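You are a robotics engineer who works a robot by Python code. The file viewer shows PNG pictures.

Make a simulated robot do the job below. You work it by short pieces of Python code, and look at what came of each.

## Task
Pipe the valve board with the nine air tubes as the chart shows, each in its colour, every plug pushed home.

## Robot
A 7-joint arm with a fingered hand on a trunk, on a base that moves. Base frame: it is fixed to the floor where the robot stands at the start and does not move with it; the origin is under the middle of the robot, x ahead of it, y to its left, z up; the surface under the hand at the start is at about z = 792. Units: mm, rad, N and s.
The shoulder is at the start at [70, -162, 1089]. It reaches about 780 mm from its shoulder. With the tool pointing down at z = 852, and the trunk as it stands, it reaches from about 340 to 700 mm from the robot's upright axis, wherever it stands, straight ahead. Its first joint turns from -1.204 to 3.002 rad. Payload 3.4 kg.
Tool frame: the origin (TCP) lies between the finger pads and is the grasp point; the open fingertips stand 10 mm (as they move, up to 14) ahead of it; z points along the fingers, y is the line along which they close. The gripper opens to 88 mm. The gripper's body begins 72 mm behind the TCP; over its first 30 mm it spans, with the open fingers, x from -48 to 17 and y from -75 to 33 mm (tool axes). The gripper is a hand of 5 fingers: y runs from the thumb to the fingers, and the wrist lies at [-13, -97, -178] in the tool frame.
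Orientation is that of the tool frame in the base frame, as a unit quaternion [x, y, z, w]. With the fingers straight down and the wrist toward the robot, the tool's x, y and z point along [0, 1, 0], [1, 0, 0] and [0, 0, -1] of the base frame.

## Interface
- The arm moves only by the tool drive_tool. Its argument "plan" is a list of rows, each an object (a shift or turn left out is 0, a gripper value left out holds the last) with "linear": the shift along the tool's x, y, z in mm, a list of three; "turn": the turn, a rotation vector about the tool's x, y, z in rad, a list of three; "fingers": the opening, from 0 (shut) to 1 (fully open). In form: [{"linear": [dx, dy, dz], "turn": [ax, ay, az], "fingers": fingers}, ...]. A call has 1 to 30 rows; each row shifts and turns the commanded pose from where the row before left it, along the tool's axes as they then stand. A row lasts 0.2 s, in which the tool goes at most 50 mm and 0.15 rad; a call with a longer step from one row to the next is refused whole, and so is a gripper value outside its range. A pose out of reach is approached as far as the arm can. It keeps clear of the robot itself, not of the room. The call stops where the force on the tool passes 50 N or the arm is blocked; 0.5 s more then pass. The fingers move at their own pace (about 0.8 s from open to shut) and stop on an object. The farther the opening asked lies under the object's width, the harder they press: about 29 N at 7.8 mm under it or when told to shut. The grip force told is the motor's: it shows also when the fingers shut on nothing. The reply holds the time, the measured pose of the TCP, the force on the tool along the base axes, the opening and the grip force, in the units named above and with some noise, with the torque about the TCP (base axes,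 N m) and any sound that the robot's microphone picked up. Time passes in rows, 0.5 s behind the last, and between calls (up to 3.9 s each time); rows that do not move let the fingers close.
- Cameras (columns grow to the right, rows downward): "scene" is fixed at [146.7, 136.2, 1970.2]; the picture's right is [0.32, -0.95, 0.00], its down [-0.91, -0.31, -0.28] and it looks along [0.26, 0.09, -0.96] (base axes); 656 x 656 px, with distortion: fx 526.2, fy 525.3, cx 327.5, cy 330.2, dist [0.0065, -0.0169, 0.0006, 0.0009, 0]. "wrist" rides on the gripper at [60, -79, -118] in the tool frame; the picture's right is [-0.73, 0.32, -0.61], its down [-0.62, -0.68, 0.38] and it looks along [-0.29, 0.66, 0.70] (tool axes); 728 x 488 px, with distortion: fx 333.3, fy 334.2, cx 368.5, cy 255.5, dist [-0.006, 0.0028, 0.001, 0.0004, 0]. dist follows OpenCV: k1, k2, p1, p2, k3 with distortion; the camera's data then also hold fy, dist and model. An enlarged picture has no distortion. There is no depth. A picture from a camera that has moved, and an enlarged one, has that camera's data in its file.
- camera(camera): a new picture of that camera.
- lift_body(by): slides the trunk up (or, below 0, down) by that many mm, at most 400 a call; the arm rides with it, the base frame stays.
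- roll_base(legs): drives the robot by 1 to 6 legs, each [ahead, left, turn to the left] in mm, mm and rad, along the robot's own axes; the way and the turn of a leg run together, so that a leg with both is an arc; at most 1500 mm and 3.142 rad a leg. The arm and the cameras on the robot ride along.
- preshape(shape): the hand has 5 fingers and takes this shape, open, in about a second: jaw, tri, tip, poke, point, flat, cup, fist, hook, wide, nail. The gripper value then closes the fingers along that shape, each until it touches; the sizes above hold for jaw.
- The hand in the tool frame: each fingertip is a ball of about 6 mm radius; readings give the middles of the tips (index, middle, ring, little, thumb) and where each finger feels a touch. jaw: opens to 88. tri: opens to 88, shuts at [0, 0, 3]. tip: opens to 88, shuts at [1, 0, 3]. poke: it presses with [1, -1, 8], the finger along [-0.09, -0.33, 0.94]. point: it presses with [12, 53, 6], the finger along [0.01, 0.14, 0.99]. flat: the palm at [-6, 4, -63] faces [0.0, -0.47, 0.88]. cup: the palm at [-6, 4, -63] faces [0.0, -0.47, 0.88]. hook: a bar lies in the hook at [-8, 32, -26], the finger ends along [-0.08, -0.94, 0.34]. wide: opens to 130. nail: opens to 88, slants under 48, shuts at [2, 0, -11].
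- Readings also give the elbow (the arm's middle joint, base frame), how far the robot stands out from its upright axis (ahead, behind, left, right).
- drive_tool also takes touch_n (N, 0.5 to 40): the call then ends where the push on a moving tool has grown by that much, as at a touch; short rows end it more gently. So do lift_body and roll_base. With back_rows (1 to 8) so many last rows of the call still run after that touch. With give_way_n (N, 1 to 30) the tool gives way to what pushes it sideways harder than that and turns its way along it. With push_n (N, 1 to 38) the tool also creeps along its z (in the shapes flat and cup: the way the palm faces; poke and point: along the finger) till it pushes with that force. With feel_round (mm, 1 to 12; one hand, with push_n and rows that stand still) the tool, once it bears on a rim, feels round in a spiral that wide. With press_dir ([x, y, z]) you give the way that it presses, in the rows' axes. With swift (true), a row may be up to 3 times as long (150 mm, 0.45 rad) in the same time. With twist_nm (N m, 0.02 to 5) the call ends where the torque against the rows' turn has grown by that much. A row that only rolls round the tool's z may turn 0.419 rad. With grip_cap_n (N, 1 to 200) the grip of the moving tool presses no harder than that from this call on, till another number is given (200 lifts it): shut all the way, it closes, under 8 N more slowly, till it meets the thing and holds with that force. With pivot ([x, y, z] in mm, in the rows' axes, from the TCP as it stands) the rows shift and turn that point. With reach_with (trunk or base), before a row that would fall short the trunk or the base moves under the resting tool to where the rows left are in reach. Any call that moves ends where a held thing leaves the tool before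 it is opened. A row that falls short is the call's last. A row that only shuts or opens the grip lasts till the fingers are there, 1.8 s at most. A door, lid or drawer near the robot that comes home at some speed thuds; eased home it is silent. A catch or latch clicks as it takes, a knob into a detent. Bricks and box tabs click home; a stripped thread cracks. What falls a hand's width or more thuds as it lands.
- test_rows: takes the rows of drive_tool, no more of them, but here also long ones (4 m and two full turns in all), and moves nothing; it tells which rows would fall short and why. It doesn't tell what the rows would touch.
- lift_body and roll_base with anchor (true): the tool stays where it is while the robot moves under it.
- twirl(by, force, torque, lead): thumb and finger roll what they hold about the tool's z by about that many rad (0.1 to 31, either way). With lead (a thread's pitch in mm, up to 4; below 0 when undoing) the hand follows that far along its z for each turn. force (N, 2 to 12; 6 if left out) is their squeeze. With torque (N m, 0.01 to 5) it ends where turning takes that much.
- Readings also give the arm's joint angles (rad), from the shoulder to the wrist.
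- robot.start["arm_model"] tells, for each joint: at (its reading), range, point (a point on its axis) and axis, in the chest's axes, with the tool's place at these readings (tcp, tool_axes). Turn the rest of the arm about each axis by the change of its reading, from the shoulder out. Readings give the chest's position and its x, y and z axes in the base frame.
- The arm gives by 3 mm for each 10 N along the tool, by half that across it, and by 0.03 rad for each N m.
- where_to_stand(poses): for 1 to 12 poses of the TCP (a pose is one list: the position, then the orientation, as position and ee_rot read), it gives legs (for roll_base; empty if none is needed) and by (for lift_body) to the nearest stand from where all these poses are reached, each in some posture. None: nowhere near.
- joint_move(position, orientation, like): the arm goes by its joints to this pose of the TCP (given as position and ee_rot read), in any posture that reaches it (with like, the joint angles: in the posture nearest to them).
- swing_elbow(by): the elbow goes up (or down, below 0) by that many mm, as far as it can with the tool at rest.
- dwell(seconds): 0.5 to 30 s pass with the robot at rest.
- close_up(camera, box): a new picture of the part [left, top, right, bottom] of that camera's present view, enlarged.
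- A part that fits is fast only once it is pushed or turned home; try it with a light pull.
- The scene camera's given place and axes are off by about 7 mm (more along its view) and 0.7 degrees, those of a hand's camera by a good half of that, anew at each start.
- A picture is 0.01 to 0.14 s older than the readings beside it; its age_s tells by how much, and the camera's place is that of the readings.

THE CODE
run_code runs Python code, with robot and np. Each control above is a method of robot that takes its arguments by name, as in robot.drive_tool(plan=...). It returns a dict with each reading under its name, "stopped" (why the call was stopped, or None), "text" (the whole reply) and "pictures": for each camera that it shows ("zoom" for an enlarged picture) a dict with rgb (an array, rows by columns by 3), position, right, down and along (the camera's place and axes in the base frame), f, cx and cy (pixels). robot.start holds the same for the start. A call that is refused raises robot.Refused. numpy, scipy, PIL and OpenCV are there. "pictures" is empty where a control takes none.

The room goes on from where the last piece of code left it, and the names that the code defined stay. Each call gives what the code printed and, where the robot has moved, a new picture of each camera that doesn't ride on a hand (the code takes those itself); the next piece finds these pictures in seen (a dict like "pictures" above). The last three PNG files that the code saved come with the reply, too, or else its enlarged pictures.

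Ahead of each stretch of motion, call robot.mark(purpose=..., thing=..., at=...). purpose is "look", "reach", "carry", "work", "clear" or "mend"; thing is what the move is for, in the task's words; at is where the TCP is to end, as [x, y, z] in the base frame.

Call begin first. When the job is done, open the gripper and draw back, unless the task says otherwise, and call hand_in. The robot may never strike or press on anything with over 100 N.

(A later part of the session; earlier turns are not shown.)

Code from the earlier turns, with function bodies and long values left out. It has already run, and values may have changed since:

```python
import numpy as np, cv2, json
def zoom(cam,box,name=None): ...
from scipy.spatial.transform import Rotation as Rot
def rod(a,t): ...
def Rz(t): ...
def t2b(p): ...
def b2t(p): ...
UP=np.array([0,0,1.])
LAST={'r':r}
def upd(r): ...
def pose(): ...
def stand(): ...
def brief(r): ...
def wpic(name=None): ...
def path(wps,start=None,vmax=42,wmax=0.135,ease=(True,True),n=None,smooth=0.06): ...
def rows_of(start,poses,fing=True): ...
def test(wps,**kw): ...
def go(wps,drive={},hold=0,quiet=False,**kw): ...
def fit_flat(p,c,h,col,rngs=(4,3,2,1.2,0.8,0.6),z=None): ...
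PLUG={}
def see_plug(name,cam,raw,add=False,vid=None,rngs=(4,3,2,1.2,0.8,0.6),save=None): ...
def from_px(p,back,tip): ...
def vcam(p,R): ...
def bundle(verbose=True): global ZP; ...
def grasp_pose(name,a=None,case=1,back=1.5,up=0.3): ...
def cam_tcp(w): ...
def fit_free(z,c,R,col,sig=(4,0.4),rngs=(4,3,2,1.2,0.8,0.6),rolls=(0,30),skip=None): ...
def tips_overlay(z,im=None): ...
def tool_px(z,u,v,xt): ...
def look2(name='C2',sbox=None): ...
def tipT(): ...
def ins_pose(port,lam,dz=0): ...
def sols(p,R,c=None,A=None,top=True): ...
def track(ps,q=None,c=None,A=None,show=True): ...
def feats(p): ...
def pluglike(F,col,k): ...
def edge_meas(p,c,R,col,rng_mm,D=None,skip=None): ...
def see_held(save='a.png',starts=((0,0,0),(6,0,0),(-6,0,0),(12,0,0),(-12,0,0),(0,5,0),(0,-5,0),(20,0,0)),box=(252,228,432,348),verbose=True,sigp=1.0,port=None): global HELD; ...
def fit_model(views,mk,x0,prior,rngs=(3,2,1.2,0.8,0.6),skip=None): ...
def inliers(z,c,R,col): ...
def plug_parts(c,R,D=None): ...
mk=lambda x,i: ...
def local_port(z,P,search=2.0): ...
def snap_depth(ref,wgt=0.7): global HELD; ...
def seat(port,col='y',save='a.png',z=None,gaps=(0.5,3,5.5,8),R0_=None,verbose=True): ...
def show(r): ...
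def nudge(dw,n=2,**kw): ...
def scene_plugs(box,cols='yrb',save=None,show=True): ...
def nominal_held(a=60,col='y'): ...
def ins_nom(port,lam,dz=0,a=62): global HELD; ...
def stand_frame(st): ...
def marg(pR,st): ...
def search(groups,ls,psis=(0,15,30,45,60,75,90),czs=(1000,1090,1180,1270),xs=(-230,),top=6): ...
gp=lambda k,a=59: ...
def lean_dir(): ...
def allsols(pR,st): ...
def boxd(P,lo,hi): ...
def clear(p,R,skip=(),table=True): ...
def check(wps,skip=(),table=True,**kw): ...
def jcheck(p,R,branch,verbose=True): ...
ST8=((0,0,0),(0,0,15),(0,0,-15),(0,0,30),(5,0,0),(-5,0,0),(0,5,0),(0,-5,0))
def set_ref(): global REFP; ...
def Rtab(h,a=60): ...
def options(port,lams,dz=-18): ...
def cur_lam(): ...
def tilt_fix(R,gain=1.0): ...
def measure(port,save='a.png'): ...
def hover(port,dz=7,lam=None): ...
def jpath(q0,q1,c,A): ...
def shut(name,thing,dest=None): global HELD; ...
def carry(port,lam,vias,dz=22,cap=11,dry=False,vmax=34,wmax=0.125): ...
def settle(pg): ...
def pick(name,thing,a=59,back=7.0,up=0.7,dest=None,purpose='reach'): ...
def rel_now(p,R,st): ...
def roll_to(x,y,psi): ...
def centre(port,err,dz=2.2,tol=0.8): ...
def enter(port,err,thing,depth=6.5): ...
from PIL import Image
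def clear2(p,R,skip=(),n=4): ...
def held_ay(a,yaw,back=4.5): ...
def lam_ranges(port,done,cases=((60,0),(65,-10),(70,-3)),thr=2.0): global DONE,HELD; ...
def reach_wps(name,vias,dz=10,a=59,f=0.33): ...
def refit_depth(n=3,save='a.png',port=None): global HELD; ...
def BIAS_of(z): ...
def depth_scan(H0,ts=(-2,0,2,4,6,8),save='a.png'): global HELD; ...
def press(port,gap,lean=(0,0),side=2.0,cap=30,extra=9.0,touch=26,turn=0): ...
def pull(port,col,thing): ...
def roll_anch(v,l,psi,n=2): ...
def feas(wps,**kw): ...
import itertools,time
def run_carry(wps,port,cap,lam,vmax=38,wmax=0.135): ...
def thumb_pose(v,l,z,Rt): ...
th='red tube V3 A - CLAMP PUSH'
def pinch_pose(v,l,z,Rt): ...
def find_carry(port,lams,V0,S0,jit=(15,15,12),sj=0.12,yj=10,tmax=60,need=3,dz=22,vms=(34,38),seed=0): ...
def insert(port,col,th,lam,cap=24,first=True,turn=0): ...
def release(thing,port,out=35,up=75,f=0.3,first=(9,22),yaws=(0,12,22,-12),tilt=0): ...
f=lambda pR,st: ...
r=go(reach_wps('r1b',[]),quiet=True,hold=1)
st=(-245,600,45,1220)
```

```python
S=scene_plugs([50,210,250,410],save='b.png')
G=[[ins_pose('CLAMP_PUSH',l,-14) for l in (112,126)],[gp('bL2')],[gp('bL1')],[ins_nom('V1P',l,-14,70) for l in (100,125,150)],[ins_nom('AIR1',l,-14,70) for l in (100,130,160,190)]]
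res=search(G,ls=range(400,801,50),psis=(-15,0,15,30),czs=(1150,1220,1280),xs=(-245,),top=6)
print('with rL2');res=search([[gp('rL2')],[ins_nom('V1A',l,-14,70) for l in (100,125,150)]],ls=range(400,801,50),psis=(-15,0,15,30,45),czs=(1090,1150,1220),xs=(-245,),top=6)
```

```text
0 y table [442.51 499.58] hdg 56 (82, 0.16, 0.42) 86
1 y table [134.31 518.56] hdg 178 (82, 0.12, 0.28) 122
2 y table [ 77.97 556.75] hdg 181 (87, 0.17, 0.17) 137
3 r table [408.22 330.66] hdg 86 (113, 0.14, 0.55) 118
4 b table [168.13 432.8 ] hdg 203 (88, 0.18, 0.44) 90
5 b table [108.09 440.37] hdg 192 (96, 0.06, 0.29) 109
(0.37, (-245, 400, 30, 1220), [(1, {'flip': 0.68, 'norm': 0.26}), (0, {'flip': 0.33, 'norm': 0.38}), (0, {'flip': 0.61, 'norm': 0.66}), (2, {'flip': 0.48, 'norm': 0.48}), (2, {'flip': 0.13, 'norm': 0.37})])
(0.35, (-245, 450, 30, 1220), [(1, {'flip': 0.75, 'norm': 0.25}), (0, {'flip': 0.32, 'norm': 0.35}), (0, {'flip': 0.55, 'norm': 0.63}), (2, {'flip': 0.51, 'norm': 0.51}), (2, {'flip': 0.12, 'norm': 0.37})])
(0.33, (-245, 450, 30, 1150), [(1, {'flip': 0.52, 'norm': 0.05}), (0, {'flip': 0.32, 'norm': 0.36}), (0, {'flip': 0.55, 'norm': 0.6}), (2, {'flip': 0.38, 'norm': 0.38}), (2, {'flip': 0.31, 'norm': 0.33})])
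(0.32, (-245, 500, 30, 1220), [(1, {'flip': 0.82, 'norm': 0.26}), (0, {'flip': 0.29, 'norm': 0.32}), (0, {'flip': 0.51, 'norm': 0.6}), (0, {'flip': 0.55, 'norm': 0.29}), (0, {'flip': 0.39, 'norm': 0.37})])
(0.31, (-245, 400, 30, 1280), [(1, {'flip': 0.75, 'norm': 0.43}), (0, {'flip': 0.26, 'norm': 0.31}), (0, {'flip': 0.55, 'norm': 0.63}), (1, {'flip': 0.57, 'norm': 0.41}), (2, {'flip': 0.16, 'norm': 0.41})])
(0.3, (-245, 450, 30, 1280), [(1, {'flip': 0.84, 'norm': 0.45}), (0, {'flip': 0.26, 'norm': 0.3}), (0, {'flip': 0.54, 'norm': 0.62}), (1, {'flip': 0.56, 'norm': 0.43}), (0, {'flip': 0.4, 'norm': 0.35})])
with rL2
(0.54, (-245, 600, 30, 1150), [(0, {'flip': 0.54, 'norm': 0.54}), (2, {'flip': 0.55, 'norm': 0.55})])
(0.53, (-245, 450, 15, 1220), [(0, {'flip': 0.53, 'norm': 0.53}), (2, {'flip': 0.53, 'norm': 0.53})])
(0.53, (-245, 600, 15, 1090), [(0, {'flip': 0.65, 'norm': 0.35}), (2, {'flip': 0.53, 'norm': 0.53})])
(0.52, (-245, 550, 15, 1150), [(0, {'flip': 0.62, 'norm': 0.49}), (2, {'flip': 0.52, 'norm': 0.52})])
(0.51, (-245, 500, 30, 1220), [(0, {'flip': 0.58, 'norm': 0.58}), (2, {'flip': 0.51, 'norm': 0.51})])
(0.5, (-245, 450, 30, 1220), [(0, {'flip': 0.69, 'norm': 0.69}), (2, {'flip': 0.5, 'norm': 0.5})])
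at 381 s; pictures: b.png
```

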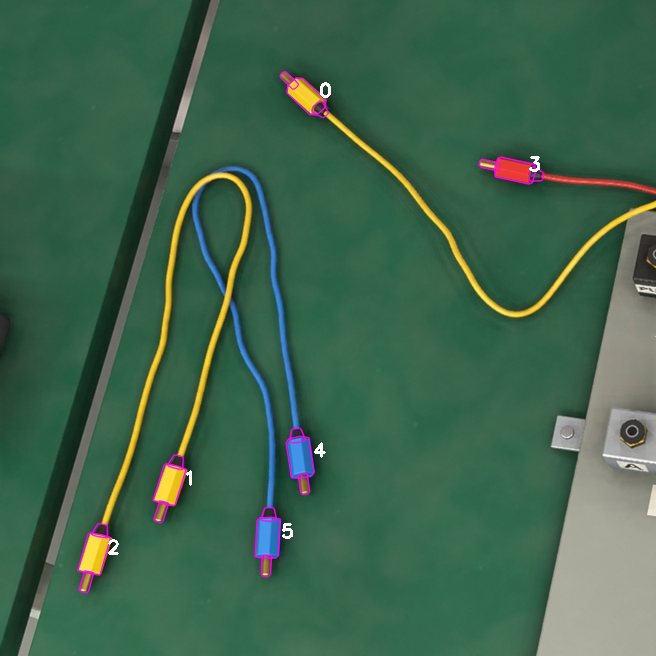

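```python
for k,i in (('B1',0),('A2',1),('A1',2),('rL2',3),('bL2',4),('bL1',5)): PLUG[k]=S[i]
ST_L=(-233,450,30,1220)
robot.mark(purpose='carry',thing=th,at=ins_pose('CLAMP_PUSH',122,22)[0].tolist())
r=upd(robot.lift_body(by=68));show(r);print(stand())
p,R=pose()
p1,R1=ins_pose('CLAMP_PUSH',122,22);PF=p1+UP*120;PR,RR=rel_now(PF,R1,ST_L);print(b2t(PR),f((PR,RR),stand()))
print(np.degrees(Rot.from_matrix(RR@R.T).as_rotvec()))
def mid_R(s_yaw,s_pitch,R0,yaw_tot):
    return Rz(np.radians(yaw_tot*s_yaw))@R0@rod(np.array([0,1.,0]),np.radians(-90*s_pitch))
for via,sy,sp in (((340,-300,1000),0.4,0.4),((340,-300,1000),0.2,0.7),((300,-300,1000),0.6,0.2),((300,-250,1020),0.1,0.9)):
    print(via,sy,sp,end=' ');check([(p+UP*50,mid_R(0.05,0.05,R,-115)),(t2b(via),mid_R(sy,sp,R,-115)),(PR,RR)],table=False,vmax=38)
```

```text
[627.8, -173.0, 858.3] [-0.7, -0.5, 0.3] 8.5 4.2 None [4.0, 6.5, -9.6] [1.4, -15.4, -10.9] {'touch': [[3.9, 3.6, -10.0], None, None, None, [2.4, -10.9, -10.0]]}
[-230.29 -276.37   87.91 1218.2 ]
[ 298.33   81.71 1011.66] [('flip-', 0.22, [-0.0, 0.3, 0.6, 2.2, -0.1, -1.2, -0.8]), ('flip+', 0.09, [-0.8, 2.4, -0.5, 2.2, 0.1, -1.3, 1.9])]
[101.47 -37.73 -95.31]
(340, -300, 1000) 0.4 0.4 22 rows | would fall short: row 6, 7 (row 6: joint 6 at its end (1 is at the shoulder); short by 7.0 mm and 0.035 rad; another posture of the arm reaches the last pose; with reach_with the robot looks for a place from which the rows are in reach) | clear (82.6, 'chart', 'wrist') row 0 | track None
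(340, -300, 1000) 0.2 0.7 24 rows | would fall short: row 6, 7, 8, 9, 21, 22, 23, 24 (row 6: joint 6 at its end (1 is at the shoulder); short by 8.0 mm and 0.052 rad; another posture of the arm reaches the last pose; with reach_with the robot looks for a place from which the rows are in reach) | clear (83.4, 'chart', 'wrist') row 0 | track None
(300, -300, 1000) 0.6 0.2 23 rows | would fall short: row 7, 8 (row 7: joint 6 at its end (1 is at the shoulder); short by 19.0 mm and 0.122 rad; another posture of the arm reaches the last pose; with reach_with the robot looks for a place from which the rows are in reach) | clear (82.3, 'chart', 'wrist') row 0 | track None
(300, -250, 1020) 0.1 0.9 27 rows | would fall short: row 7, 8, 9, 10, 11, 24, 25, 26, 27 (row 7: joint 6 at its end (1 is at the shoulder); short by 11.0 mm and 0.07 rad; another posture of the arm reaches the last pose; with reach_with the robot looks for a place from which the rows are in reach) | clear (84.0, 'chart', 'wrist') row 0 | track None
at 382 s; pictures: scene
```

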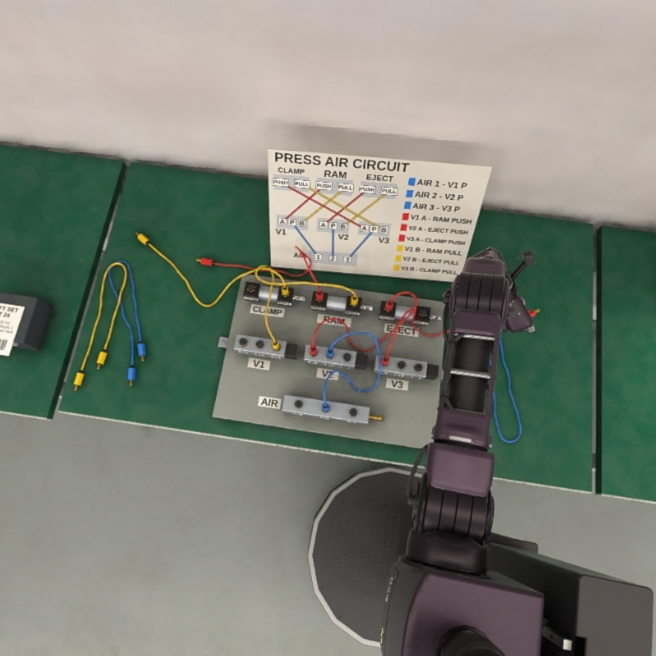

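```python
rng=np.random.default_rng(2);U=rng.uniform;good=[];t0=time.time();bad={}
while time.time()-t0<100 and len(good)<4:
    PF=p1+UP*U(105,125)+(t2b((U(0,30),0,0))-t2b((0,0,0)));PR,RR=rel_now(PF,R1,ST_L)
    V=[(U(345,375),U(-410,-380),U(900,930)),(U(320,390),U(-310,-230),U(975,1010)),(U(320,380),U(-120,-50),U(1000,1020))]
    sy=np.sort([U(0,0.15),U(0.15,0.6),U(0.5,0.9)]);sp=np.sort([U(0,0.25),U(0.2,0.7),U(0.6,1)])
    wps=[(t2b(v),mid_R(a_,b_,R,-115)) for v,a_,b_ in zip(V,sy,sp)]+[(PR,RR)]
    if min(clear(q,Rq,(),False)[0] for q,Rq,_ in path(wps,vmax=38)[1])<30: continue
    ok,n,t=feas(wps,vmax=38,wmax=0.135)
    if ok and feas(wps,vmax=34,wmax=0.125)[0]: good.append(wps);print(np.round(V).tolist(),sy.round(2),sp.round(2),b2t(PR).round(),n)
    elif not ok:
        k=t[t.find(':',20):][:22];bad[k]=bad.get(k,0)+1
print(bad)
```

```text
[[361.0, -401.0, 903.0], [320.0, -237.0, 998.0], [332.0, -102.0, 1009.0]] [0.12 0.2  0.89] [0.24 0.32 0.86] [ 301.   87. 1011.] 25
[[348.0, -396.0, 918.0], [364.0, -255.0, 1006.0], [334.0, -109.0, 1008.0]] [0.09 0.58 0.78] [0.18 0.69 0.71] [ 309.   99. 1004.] 23
[[347.0, -394.0, 920.0], [329.0, -261.0, 980.0], [338.0, -94.0, 1012.0]] [0.02 0.23 0.81] [0.18 0.43 0.71] [ 311.  102. 1005.] 23
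[[366.0, -388.0, 918.0], [329.0, -255.0, 998.0], [330.0, -106.0, 1013.0]] [0.06 0.51 0.61] [0.17 0.51 0.64] [ 310.  100. 1011.] 23
{': joint 6 at its end (': 40}
at 382 s; pictures: scene
```

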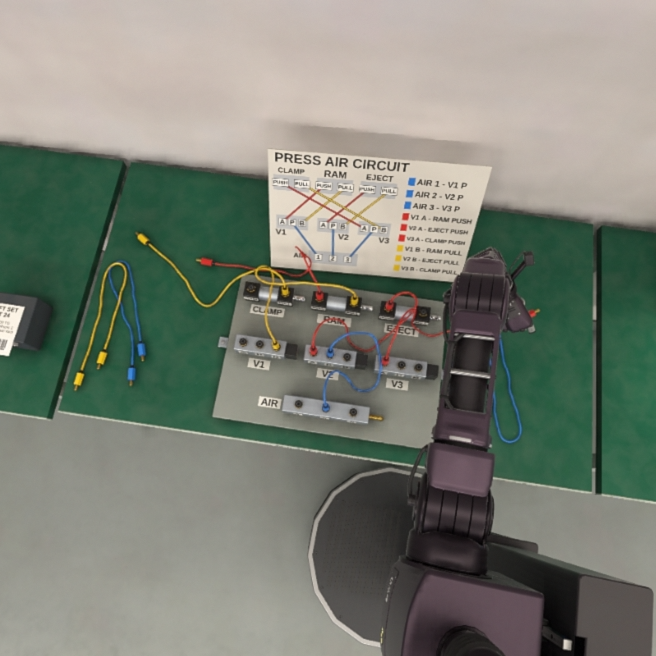

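```python
wps=good[3];r=go(wps,drive=dict(grip_cap_n=10),quiet=True,vmax=38,wmax=0.135);show(r);print(r['joint angles'],b2t(r['elbow']),b2t(pose()[0]))
z=see_held('a.png',starts=ST8);set_ref();Image.fromarray(wpic()['rgb']).save('b.png')
```

```text
[484.3, 337.2, 1011.1] [-0.8, 0.2, 0.6] 10.0 4.2 None [3.1, 5.3, -9.1] [1.1, -14.3, -11.2] {'touch': [[3.0, 3.2, -10.0], None, None, None, [1.0, -10.6, -10.5]]}
[1.787, 1.641, -2.251, 2.124, -0.037, -1.299, 0.747] [ 239.23 -216.28 1204.7 ] [ 306.92  103.91 1011.1 ]
held c [ 9.33 -4.74 -8.54] a 65.9 yaw -7.4 hexx [ 0.2  -0.71 -0.67] tip [33.77 -8.22  2.4 ] +- [0.02 0.04 0.07] (100, 0.01, -0.13) [90, 90, 90, 90, 89] | world axis [-0.09 -0.01 -1.  ]
pinch on axis [  2.38  -3.75 -11.65] behind centre 7.7
at 388 s; pictures: scene, a.png, b.png
```

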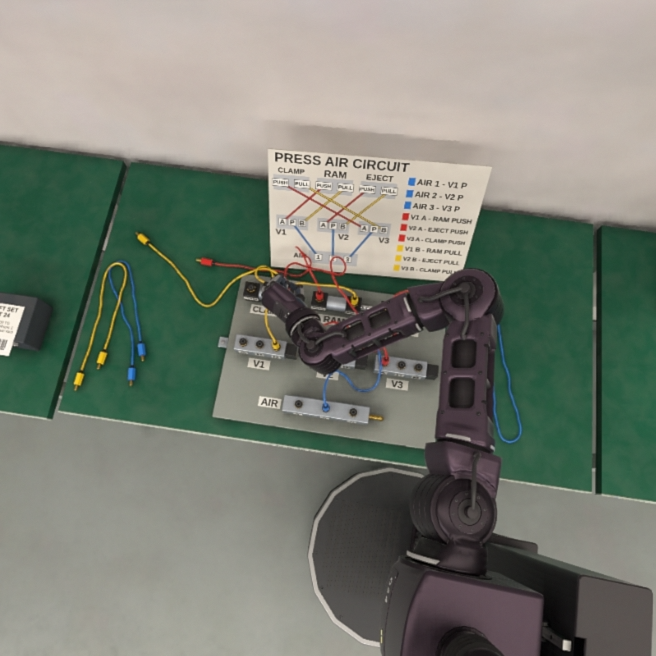

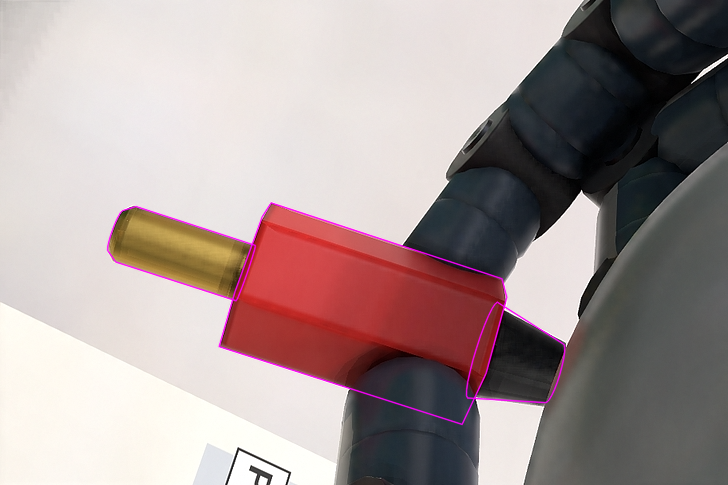

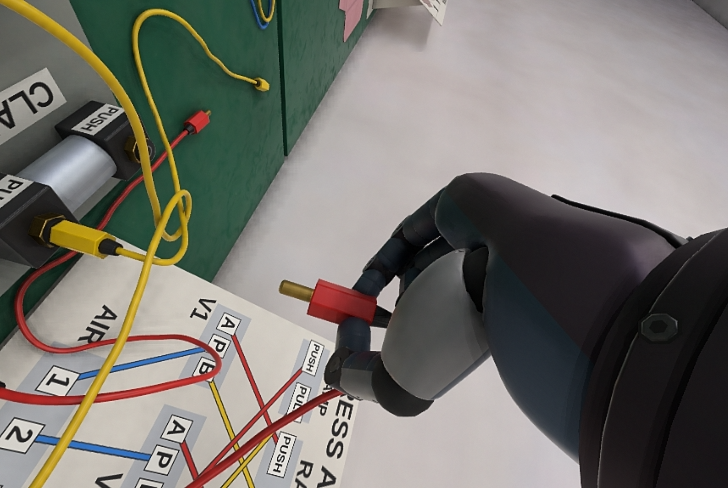

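```python
p2,R2=ins_pose('CLAMP_PUSH',122,-18);PR2,RR2=rel_now(p2,R2,ST_L);print(feas([(PR2,RR2)]))
s=stand();p,R=pose();rel=Rz(-np.radians(s[2]))@(b2t(p)-[s[0],s[1],0])
for t in np.linspace(0,1,6):
    st=s[:3]+(np.array(ST_L[:3])-s[:3])*t;q=Rz(np.radians(st[2]))@rel+[st[0],st[1],0];Rq=Rz(np.radians(st[2]-s[2]))@R;print(q.round(),clear(t2b(q),Rq),round(np.linalg.norm(q-[214,-126,873])))
r=roll_to(*ST_L[:3]);print(b2t(pose()[0]))
z=see_held('a.png',port='CLAMP_PUSH');set_ref();Image.fromarray(wpic()['rgb']).save('b.png')
Image.fromarray(zoom('scene',[220,220,440,400])['rgb']).save('c.png')
```

```text
(True, 7, 'every row is in reach')
[ 307.  104. 1011.] (120.1, 'V2A', 'cam') 284
[ 371.  133. 1011.] (115.8, 'V1B', 'cam') 333
[ 411.  152. 1011.] (118.4, 'chart', 'iDIP') 368
[ 425.  165. 1011.] (102.8, 'chart', 'iDIP') 385
[ 412.  177. 1011.] (111.0, 'chart', 'iDIP') 388
[ 373.  195. 1011.] (143.0, 'chart', 'iDIP') 384
[531.7, 433.7, 1012.4] [-0.4, -0.5, -0.2] 4.0 3.4 None [2.6, 5.0, -8.7] [0.0, -16.1, -9.9] {'touch': [[3.1, 2.1, -10.2], None, None, None, [1.2, -11.1, -10.0]]}
stand [-234.4   446.96   29.85 1219.2 ]
[ 370.51  190.61 1012.4 ]
held c [ 9.17 -5.65 -8.19] a 67.2 yaw -7.9 hexx [ 0.17 -0.74 -0.66] tip [33.82 -9.36  2.17] +- [0.06 0.12 0.18] (101, 0.03, -0.11) [83, 83, 82, 82, 82] | world axis [-0.08  0.08 -0.99] tip-port [ 19.61   1.12 139.24]
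pinch on axis [  2.04  -4.58 -11.18] behind centre 7.8
at 394 s; pictures: scene, a.png, b.png, c.png
```

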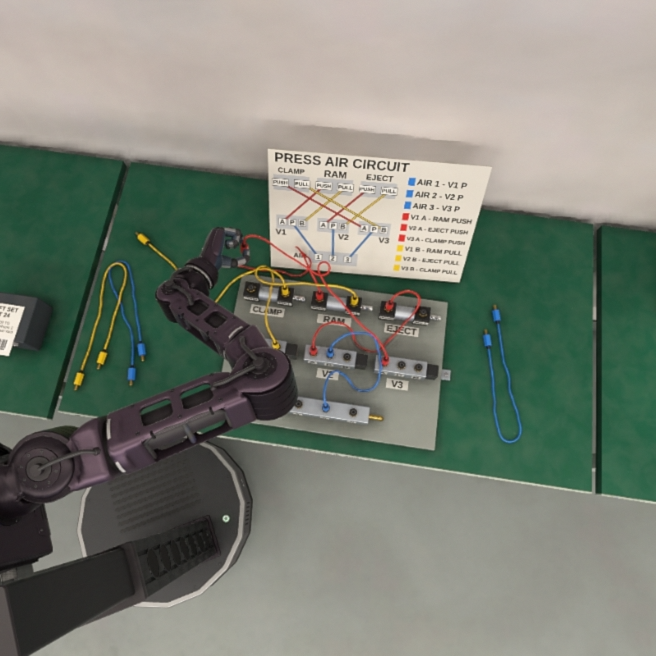

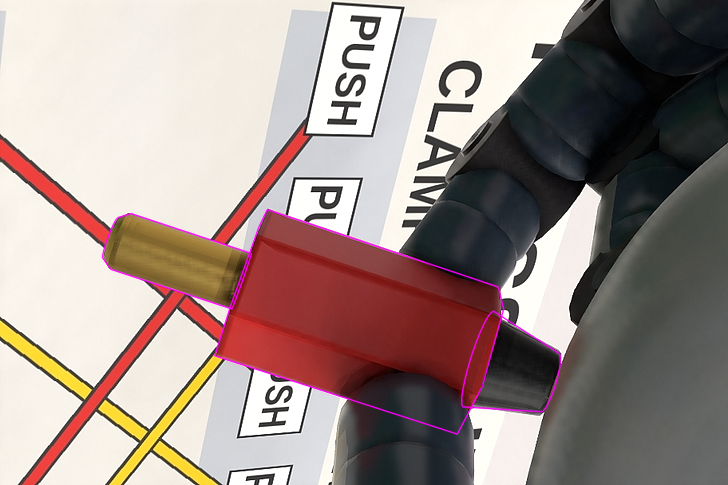

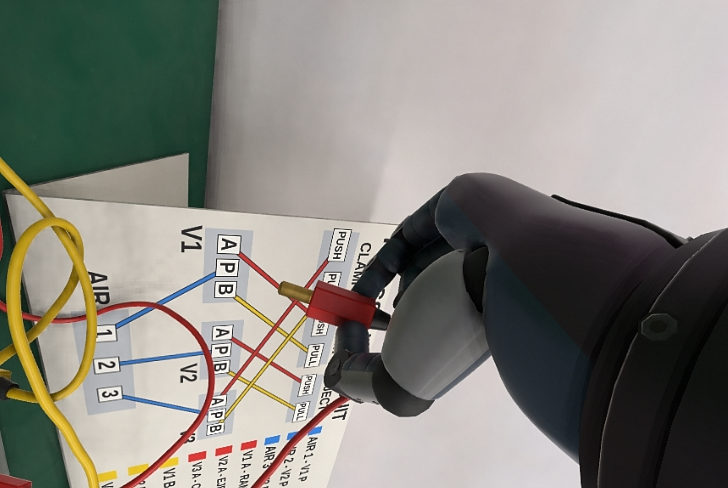

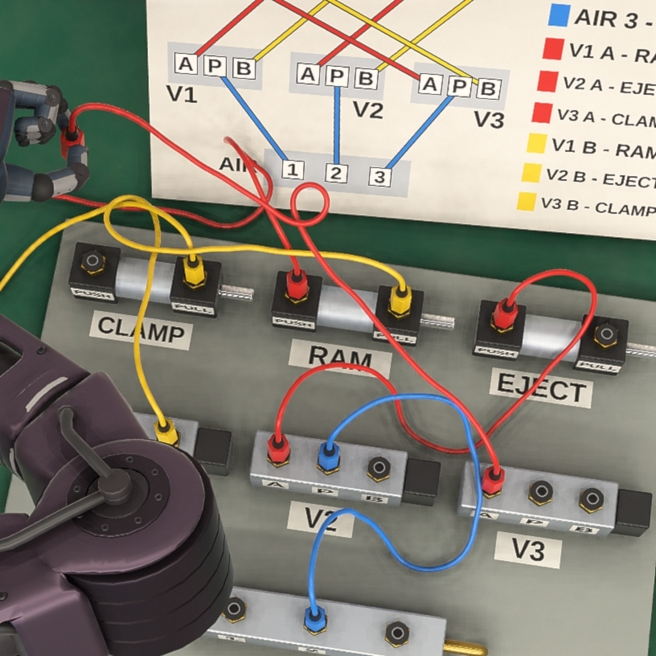

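```python
p1,R1=ins_pose('CLAMP_PUSH',120,22)
ok=run_carry([(p1+UP*45+(t2b((-4,3,0))-t2b((0,0,0))),R1),(p1,R1)],'CLAMP_PUSH',14,120,vmax=30)
```

```text
(58.2, 'V1', 'cam') True 7
[510.6, 432.7, 892.4] [-0.4, -0.3, -0.1] 13.1 3.1 None [2.6, 5.0, -8.7] [0.0, -13.6, -11.4] {'touch': [[3.7, 3.0, -9.9], None, None, None, [1.2, -11.1, -10.3]]}
[-0.304, 0.983, -0.169, 1.888, -0.555, -1.239, 0.536] elbow [  10.64  111.39 1040.3 ]
held c [ 9.34 -5.25 -9.28] a 66.8 yaw -12.2 hexx [ 0.12 -0.73 -0.67] tip [ 33.6  -10.94   1.11] +- [0.06 0.14 0.23] (102, 0.03, -0.09) [80, 79, 79, 79, 78] | world axis [-0.06 -0.05 -1.  ] tip-port [ 0.06 -0.49 20.41]
pinch on axis [  2.51  -3.64 -12.2 ] behind centre 7.6
112 cam [237. 296. 828.] (17.5, 'cyl', 'ttip') [('norm', 0.28), ('flip-', 0.49)]
120 cam [225. 280. 828.] (17.5, 'cyl', 'ttip') [('norm', 0.38), ('flip-', 0.71)]
128 cam [215. 263. 828.] (17.5, 'cyl', 'ttip') [('norm', 0.48), ('flip-', 0.78)]
at 399 s; pictures: scene, a.png, b.png
```

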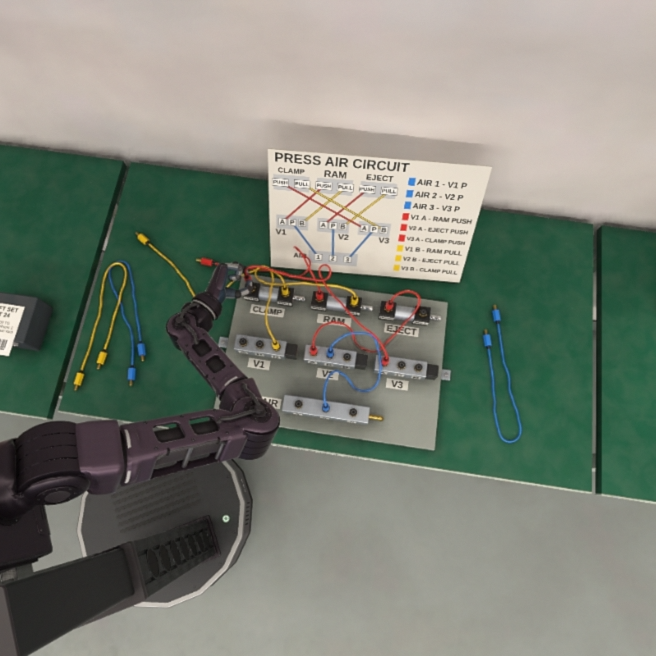

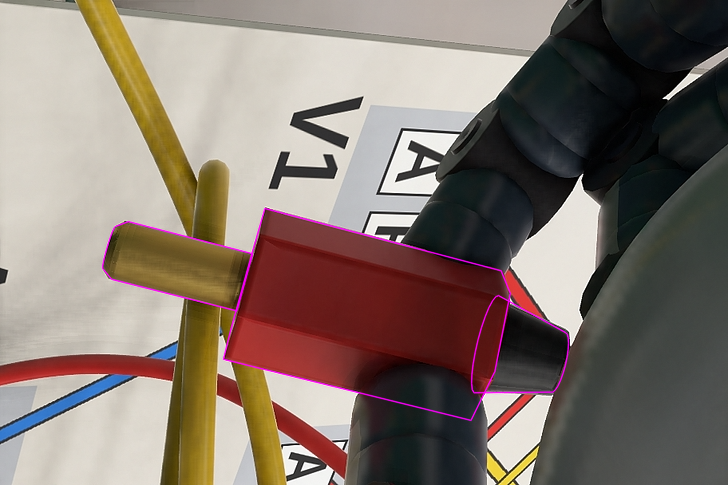

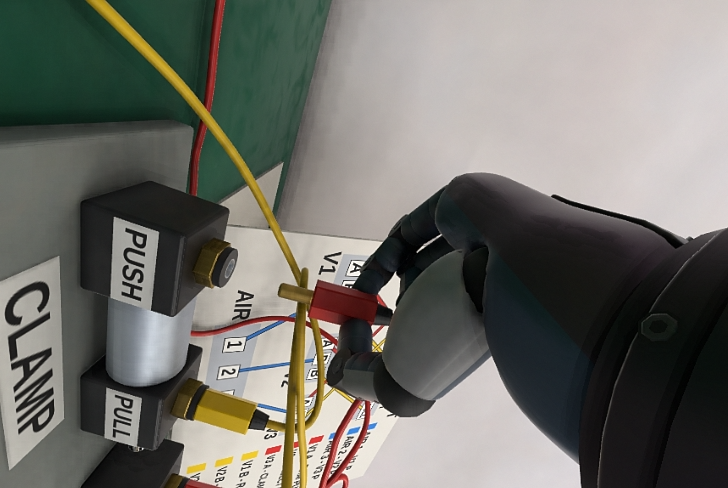

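```python
ok=insert('CLAMP_PUSH','r',th,122,cap=22);print(ok)
```

```text
held c [ 9.11 -5.18 -9.16] a 66.4 yaw -12.4 hexx [ 0.12 -0.73 -0.67] tip [ 33.28 -10.96   1.39] +- [0.04 0.08 0.14] (99, 0.02, -0.12) [89, 88, 88, 88, 88] | world axis [ 0. -0. -1.] tip-port [ 3.46 -1.8   6.68]
depth snap -0.2 ring [ 0.14  0.54 -0.15] 5.9 tip error [ 3.24 -2.32  6.81]
held c [10.   -4.15 -8.72] a 70.9 yaw -8.6 hexx [ 0.1  -0.76 -0.64] tip [35.23 -8.2   0.  ] +- [0.18 0.39 0.64] (87, 0.02, -0.13) [74, 74, 74, 74, 73] | world axis [ 0.01  0.1  -0.99] tip-port [ 0.09  2.71 -0.34]
ring not trusted [ 0.21  0.38 -0.86] 3.061525821685791
depth snap -1.1 ring [0. 0. 0.] 3.1 tip error [-0.52  2.96 -0.43]
held c [ 9.98 -4.13 -8.7 ] a 71.2 yaw -8.9 hexx [ 0.09 -0.76 -0.64] tip [35.24 -8.29 -0.1 ] +- [0.19 0.43 0.7 ] (88, 0.02, -0.14) [78, 77, 77, 77, 77] | world axis [ 0.    0.1  -0.99] tip-port [1.85 0.81 1.87]
depth snap -1.2 ring [0.15 0.74 0.1 ] 4.7 tip error [1.04 0.33 1.68]
held c [ 9.98 -4.41 -8.95] a 72.2 yaw -9.0 hexx [-0.03 -0.93 -0.37] tip [35.37 -8.64 -0.79] +- [0.17 0.4  0.67] (86, 0.02, -0.14) [77, 77, 77, 77, 77] | world axis [-0.01  0.11 -0.99] tip-port [0.02 0.54 1.2 ]
depth snap -1.0 ring [ 0.09  0.28 -0.22] 4.0 tip error [-0.61  0.47  1.35]
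[509.4, 429.8, 868.3] [1.5, 1.7, 1.5] 14.1 3.1 None [2.6, 5.0, -8.7] [0.7, -14.6, -10.5] {'touch': [[2.7, 2.3, -9.4], None, None, None, [0.6, -10.4, -10.9]]}
depth about 4.8 drift [ 0.4 -0.8]
gap 10.1 lean of top (deg) [-2.63 -5.16] shift [0.46 0.69] (66, 0.01, -0.17) [(60, 10.1), (60, 10.1), (60, 10.1), (59, 10.1)]
[511.0, 433.2, 853.7] [3.5, 0.0, 17.2] 22.1 2.4 None [2.9, 6.1, -9.3] [-3.0, -13.4, -12.3] {'touch': [[3.6, 4.4, -10.1], None, None, None, [-1.5, -8.4, -11.2]], 'heard': 'snap'}
[509.8, 433.4, 856.5] [0.6, 1.4, -1.6] 21.6 2.0 None [3.1, 4.5, -9.1] [1.0, -12.8, -11.1] {'touch': [[4.0, 3.6, -9.9], None, None, None, [2.0, -10.7, -9.8]]}
[510.8, 432.1, 857.6] [-1.9, 0.7, -7.7] 22.3 2.0 None [3.1, 4.5, -9.1] [1.9, -14.2, -10.9] {'touch': [[2.0, 3.1, -10.2], None, None, None, [1.6, -11.0, -9.8]]}
gap -0.2 lean of top (deg) [-0.93 -1.55] shift [0.14 0.11] (45, 0.04, -0.05) [(37, -0.2), (33, -0.2), (32, -0.2), (32, 0.7)]
HOLDS
True
at 407 s; pictures: scene, b.png, a.png
```

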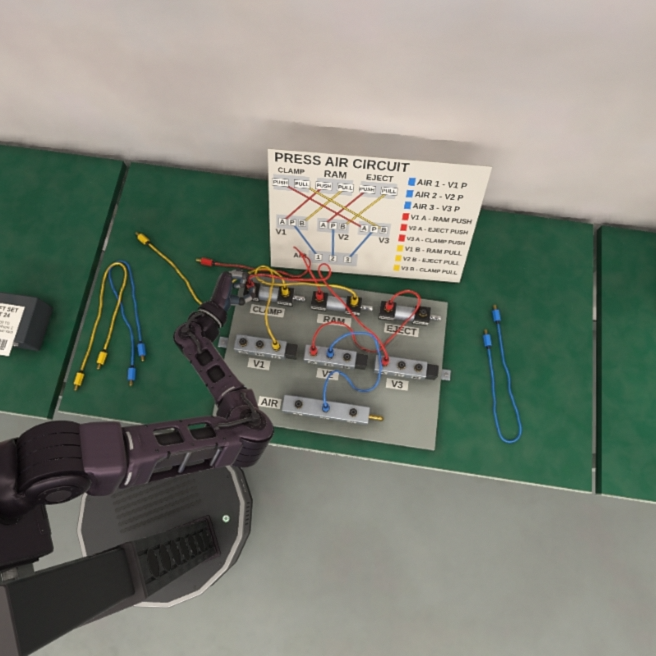

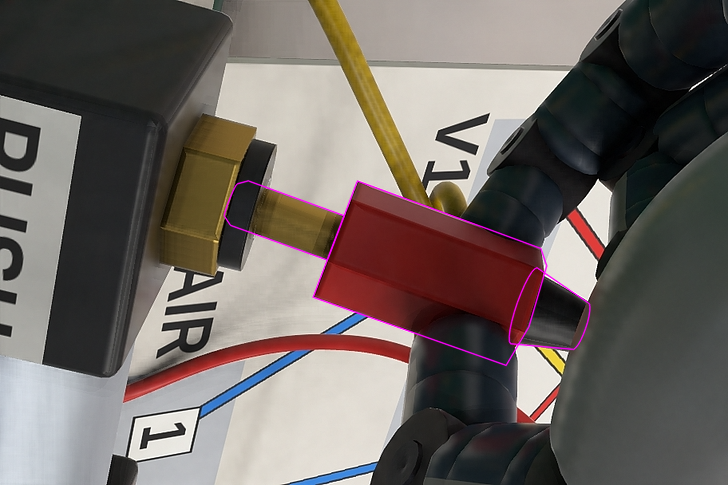

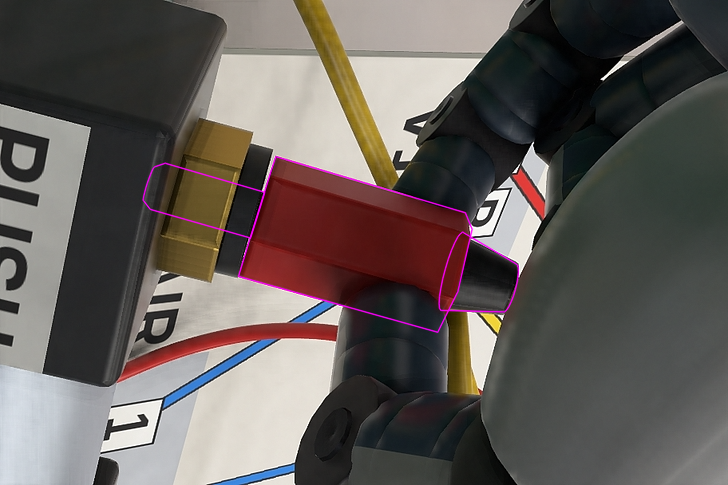

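```python
r=release(th,'CLAMP_PUSH',first=(14,18),out=50,up=65,yaws=(12,0,22))
Image.fromarray(zoom('scene',[220,230,400,370])['rgb']).save('c.png');Image.fromarray(wpic()['rgb']).save('b.png')
print(f(gp('bL2'),stand()),f(gp('bL1'),stand()))
for vias in ([((250,350,930),0.4)],[((220,380,900),0.6)],[((240,330,940),0.25),((180,420,880),0.8)]):
    check(reach_wps('bL2',vias))
```

```text
yaw 12 clear (26.8, 'cyl', 'ttip') every row is in reach

time: 410.2 | position: [477.7, 468.2, 928.5] | force: [0.2, -0.4, -0.4] | torque: [0.0, -0.02, 0.02] | opening: 26.3 | grip_force: 0.0 | joint angles: [-0.522, 1.084, -0.094, 2.119, -0.642, -1.194, 0.651] | stopped: None
    joints allow a turn about the tool's z of : [5.934, -2.443]
[('norm', 0.4, [1.2, 0.8, -2.2, 1.2, -0.5, 1.0, 1.6]), ('flip+', 0.34, [1.1, 0.9, -1.9, 1.2, 2.4, -1.1, -1.4])] [('norm', 0.64, [1.0, 1.0, -1.8, 1.6, -0.8, 0.8, 2.0]), ('flip+', 0.59, [0.9, 1.0, -1.7, 1.6, 2.2, -0.8, -1.1])]
19 rows | every row is in reach | clear (10.6, 'table', 'ttip') row 18 | track {'q': [0.66, 0.89, -1.15, 1.28, 1.97, -1.33, -1.18], 'margin': 0.08, 'end': 0.08, 'step': 0.21, 'cost': 4.01, 'elbow': 1057.86}
19 rows | would fall short: row 15, 16, 17, 18, 19 (row 15: joint 1, 5 at its end (1 is at the shoulder); short by 13.0 mm and 0.105 rad; another posture of the arm reaches the last pose; with reach_with the robot looks for a place from which the rows are in reach) | clear (10.6, 'table', 'ttip') row 18 | track {'q': [0.66, 0.89, -1.15, 1.28, 1.97, -1.33, -1.18], 'margin': 0.08, 'end': 0.08, 'step': 0.21, 'cost': 3.99, 'elbow': 1057.86}
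19 rows | every row is in reach | clear (10.6, 'table', 'ttip') row 18 | track {'q': [0.66, 0.89, -1.15, 1.28, 1.97, -1.33, -1.18], 'margin': 0.02, 'end': 0.08, 'step': 0.2, 'cost': 4.62, 'elbow': 1057.86}
at 410 s; pictures: scene, c.png, b.png
```

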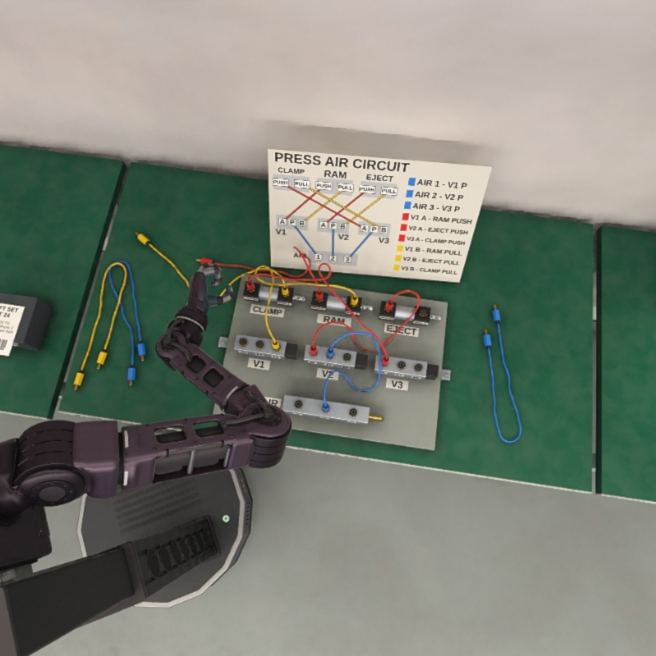

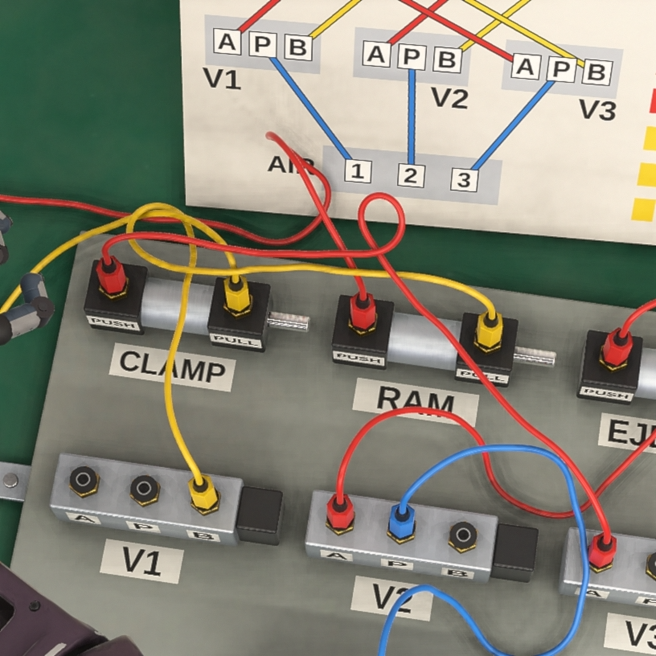

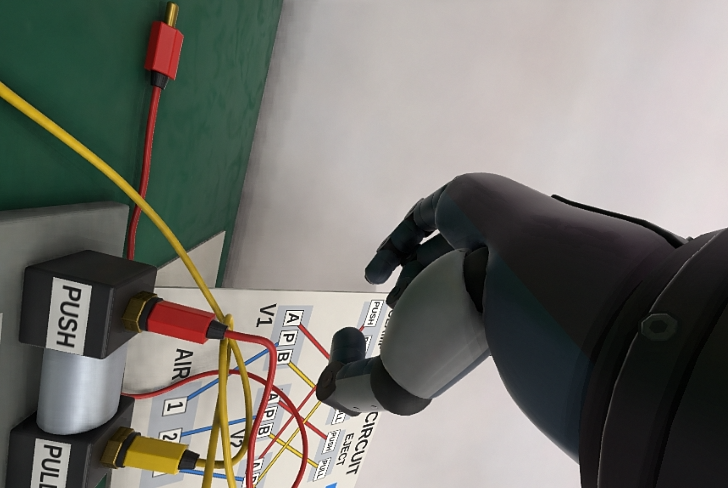

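```python
th='blue tube AIR 1 - V1 P'
robot.mark(purpose='reach',thing=th,at=grasp_pose('bL2',a=59,back=7,up=0.7)[0].tolist())
wps=reach_wps('bL2',[((250,350,930),0.4)])
print(feas(wps+[(grasp_pose('bL2',a=59,back=7,up=0.7)[0],wps[-1][1])]))
r=go(wps,quiet=True,hold=1);show(r);print(r['joint angles'])
if not r['stopped'] and np.linalg.norm(pose()[0]-wps[-1][0])<6:
    ok=pick('bL2',th,dest=ins_nom('V1P',140,22)[0],up=0.6,back=6)
```

```text
(True, 19, 'every row is in reach')
[293.2, 638.6, 785.9] [0.6, 0.4, -0.2] 0.1 27.9 None [1.2, 20.0, -9.7] [0.5, -20.9, -10.9] {}
[0.574, 0.855, -0.984, 1.279, 1.869, -1.407, -1.161]
bL2 wrist [289.42 636.11 787.  ] -148.0 d [-0.57 -0.53] -0.8 (110, 0.05, 0.09)
[288.9, 638.3, 779.3] [1.0, 0.9, 0.9] 0.0 27.9 stopped in row 5: the force on the tool changed by as much as was asked; the commanded pose now lies on the row's line, as far along as the tool got [1.1, 20.2, -10.7] [0.5, -20.9, -10.9] {'stopped in row 5': "the force on the tool changed by as much as was asked; the commanded pose now lies on the row's line, as far along as the tool got"}
off [-1.67  1.11  2.21]
STOPPED HIGH
at 416 s; pictures: scene, a.png
```

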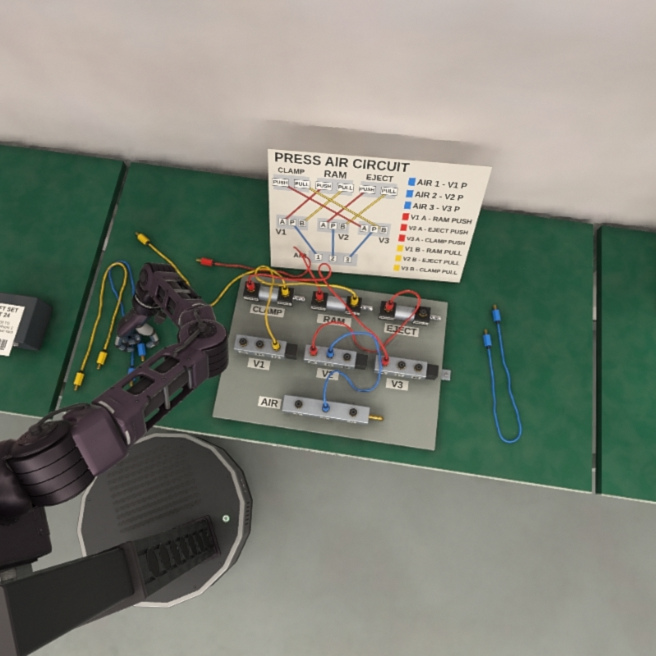

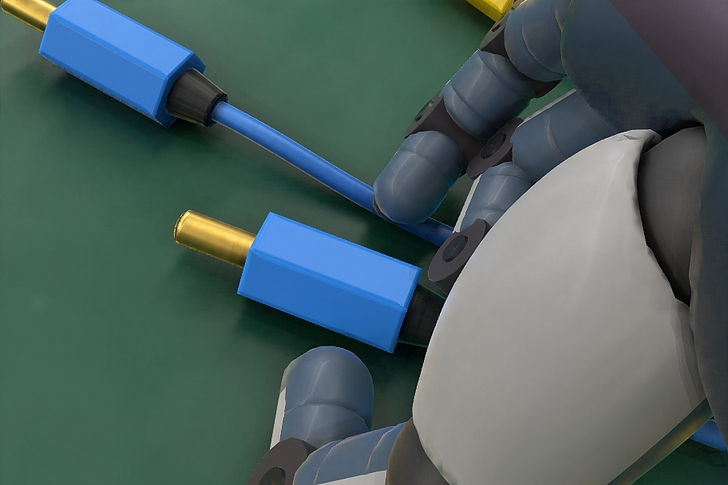

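```python
pg,Rp=grasp_pose('bL2',a=59,back=6,up=0.6);p,R=pose();d=pg-p
rows=[{'fingers':0.25,'linear':(R.T@np.r_[d[:2]*0.8,0.5]).tolist()},{'fingers':0.215},{'linear':(R.T@np.r_[0,0,(d[2]-0.3)/2]).tolist()},{'linear':(R.T@np.r_[0,0,(d[2]-0.3)/2]).tolist()}]
r=upd(robot.drive_tool(plan=rows,grip_cap_n=5));LAST['f']=0.215;show(r);print('off',pose()[0]-pg)
Image.fromarray(zoom('wrist',[252,200,472,380])['rgb']).save('b.png')
if pose()[0][2]<pg[2]+1.0 and r['force'][2]<3: ok=shut('bL2',th,ins_nom('V1P',140,22)[0])
```

```text
[290.5, 636.2, 778.1] [0.2, -0.3, 1.8] 0.1 19.3 None [2.6, 15.7, -11.6] [1.6, -16.1, -11.6] {'touch': [None, [-10.0, 1.9, -20.1], None, None, None]}
off [-0.07 -0.99  1.01]
at 418 s; pictures: scene, b.png
```

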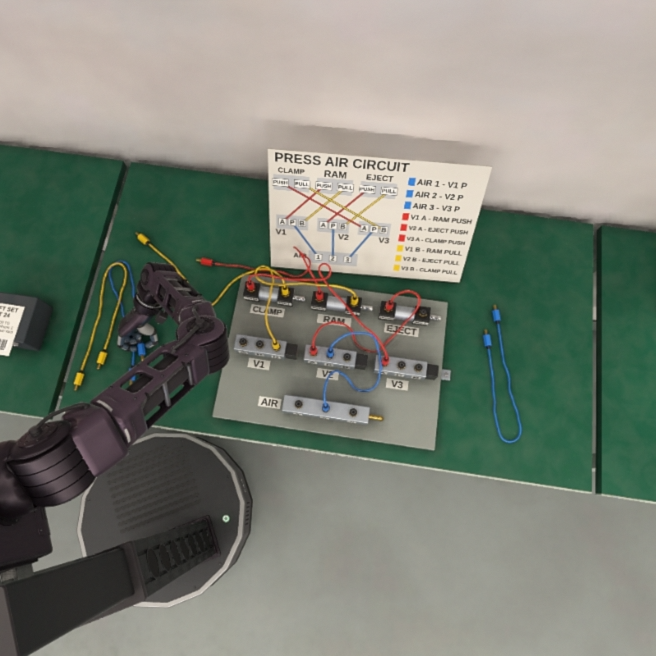

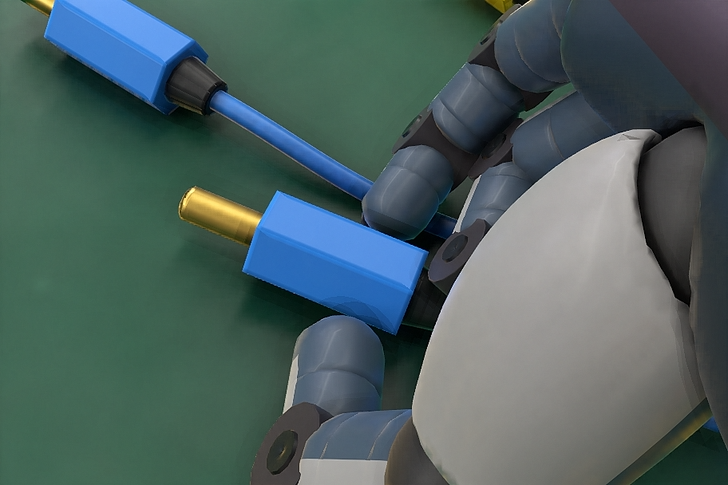

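```python
r=nudge([0,0.4,-1.0],1)
ok=shut('bL2',th,ins_nom('V1P',140,22)[0])
```

```text
[290.7, 636.4, 777.8] [-0.8, -1.7, 3.4] 0.0 19.1 None [2.6, 15.7, -11.6] [1.6, -16.1, -11.6] {'touch': [None, [-10.6, 2.4, -19.9], None, None, None]}
[291.6, 638.5, 776.4] [-0.5, 2.2, 2.1] 4.7 11.4 None [3.1, 9.8, -10.8] [1.9, -12.7, -12.3] {'mean force': [-0.88, 0.35, 3.06], 'touch': [[3.5, 6.6, -11.7], None, None, None, [1.1, -10.1, -9.5]]}
[291.2, 637.0, 791.0] [0.4, 0.7, 0.3] 3.5 9.8 None [3.1, 9.9, -10.3] [1.8, -13.0, -10.8] {'touch': [[3.1, 6.4, -10.3], None, None, None, [0.7, -9.3, -9.9]]}
held c [  7.87  -1.84 -10.02] a 61.4 yaw -0.3 hexx [-0.12 -0.97  0.22] tip [31.57 -2.    2.92] +- [0.02 0.05 0.08] (86, 0.02, -0.06) [70, 70, 70, 70, 70] | world axis [-0.85 -0.53  0.04]
pinch on axis [  3.11  -1.8  -12.62] behind centre 5.4
deeper than the tips by 1.3
at 421 s; pictures: scene, a.png
```

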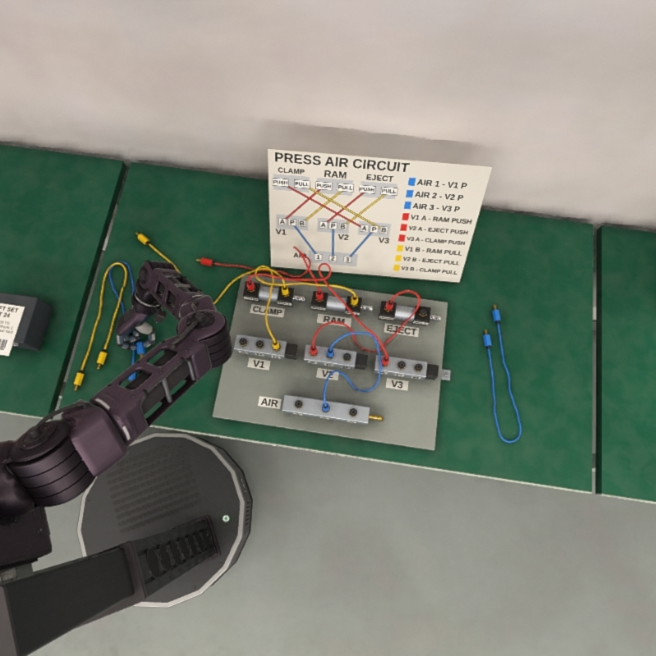

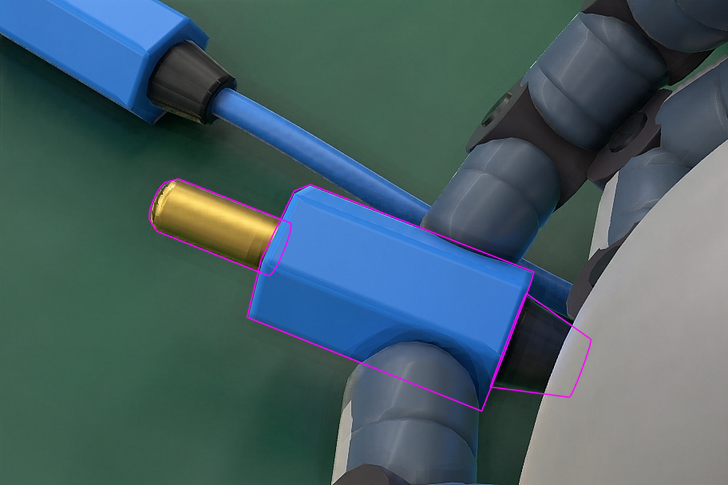

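```python
options('AIR1',(100,120,140,160,175,190))
C=find_carry('AIR1',(160,145,175,130),[(130,400,860),(80,260,930),(80,120,930)],(0.12,0.55,0.92),tmax=50)
```

```text
100 cam [ -5. 152. 853.] (18.7, 'AIR', 'ttip') [('norm', 0.13), ('flip-', 0.31)]
120 cam [-35. 112. 853.] (18.7, 'AIR', 'ttip') [('norm', 0.04), ('flip-', 0.08)]
140 cam [-50.  65. 853.] (18.7, 'AIR', 'ttip') []
160 cam [-47.  15. 853.] (18.6, 'AIR', 'iDIP') []
175 cam [-34. -20. 853.] (14.5, 'AIR2', 'tIP') [('norm', 0.04)]
190 cam [-13. -51. 853.] (11.4, 'AIR2', 'tMCP') [('norm', 0.08), ('flip+', 0.06)]
175 [[126.0, 398.0, 861.0], [68.0, 257.0, 918.0], [87.0, 131.0, 921.0]] [0.17 0.63 1.  ] [ 7. -2. 10.] 18
175 [[135.0, 402.0, 863.0], [92.0, 250.0, 922.0], [69.0, 107.0, 931.0]] [0.04 0.62 0.81] [-3. -1. -6.] 18
175 [[133.0, 388.0, 864.0], [65.0, 250.0, 928.0], [76.0, 109.0, 928.0]] [0.15 0.52 0.97] [-5. -7.  5.] 17
{': joint 4 at its end (': 20, ': joint 2, 7 at its en': 5, ': joint 2, 3 at its en': 5, ': joint 2, 5, 7 at its': 4, ': joint 2 at its end (': 2, ': joint 3, 6 at its en': 1}
at 421 s; pictures: scene
```

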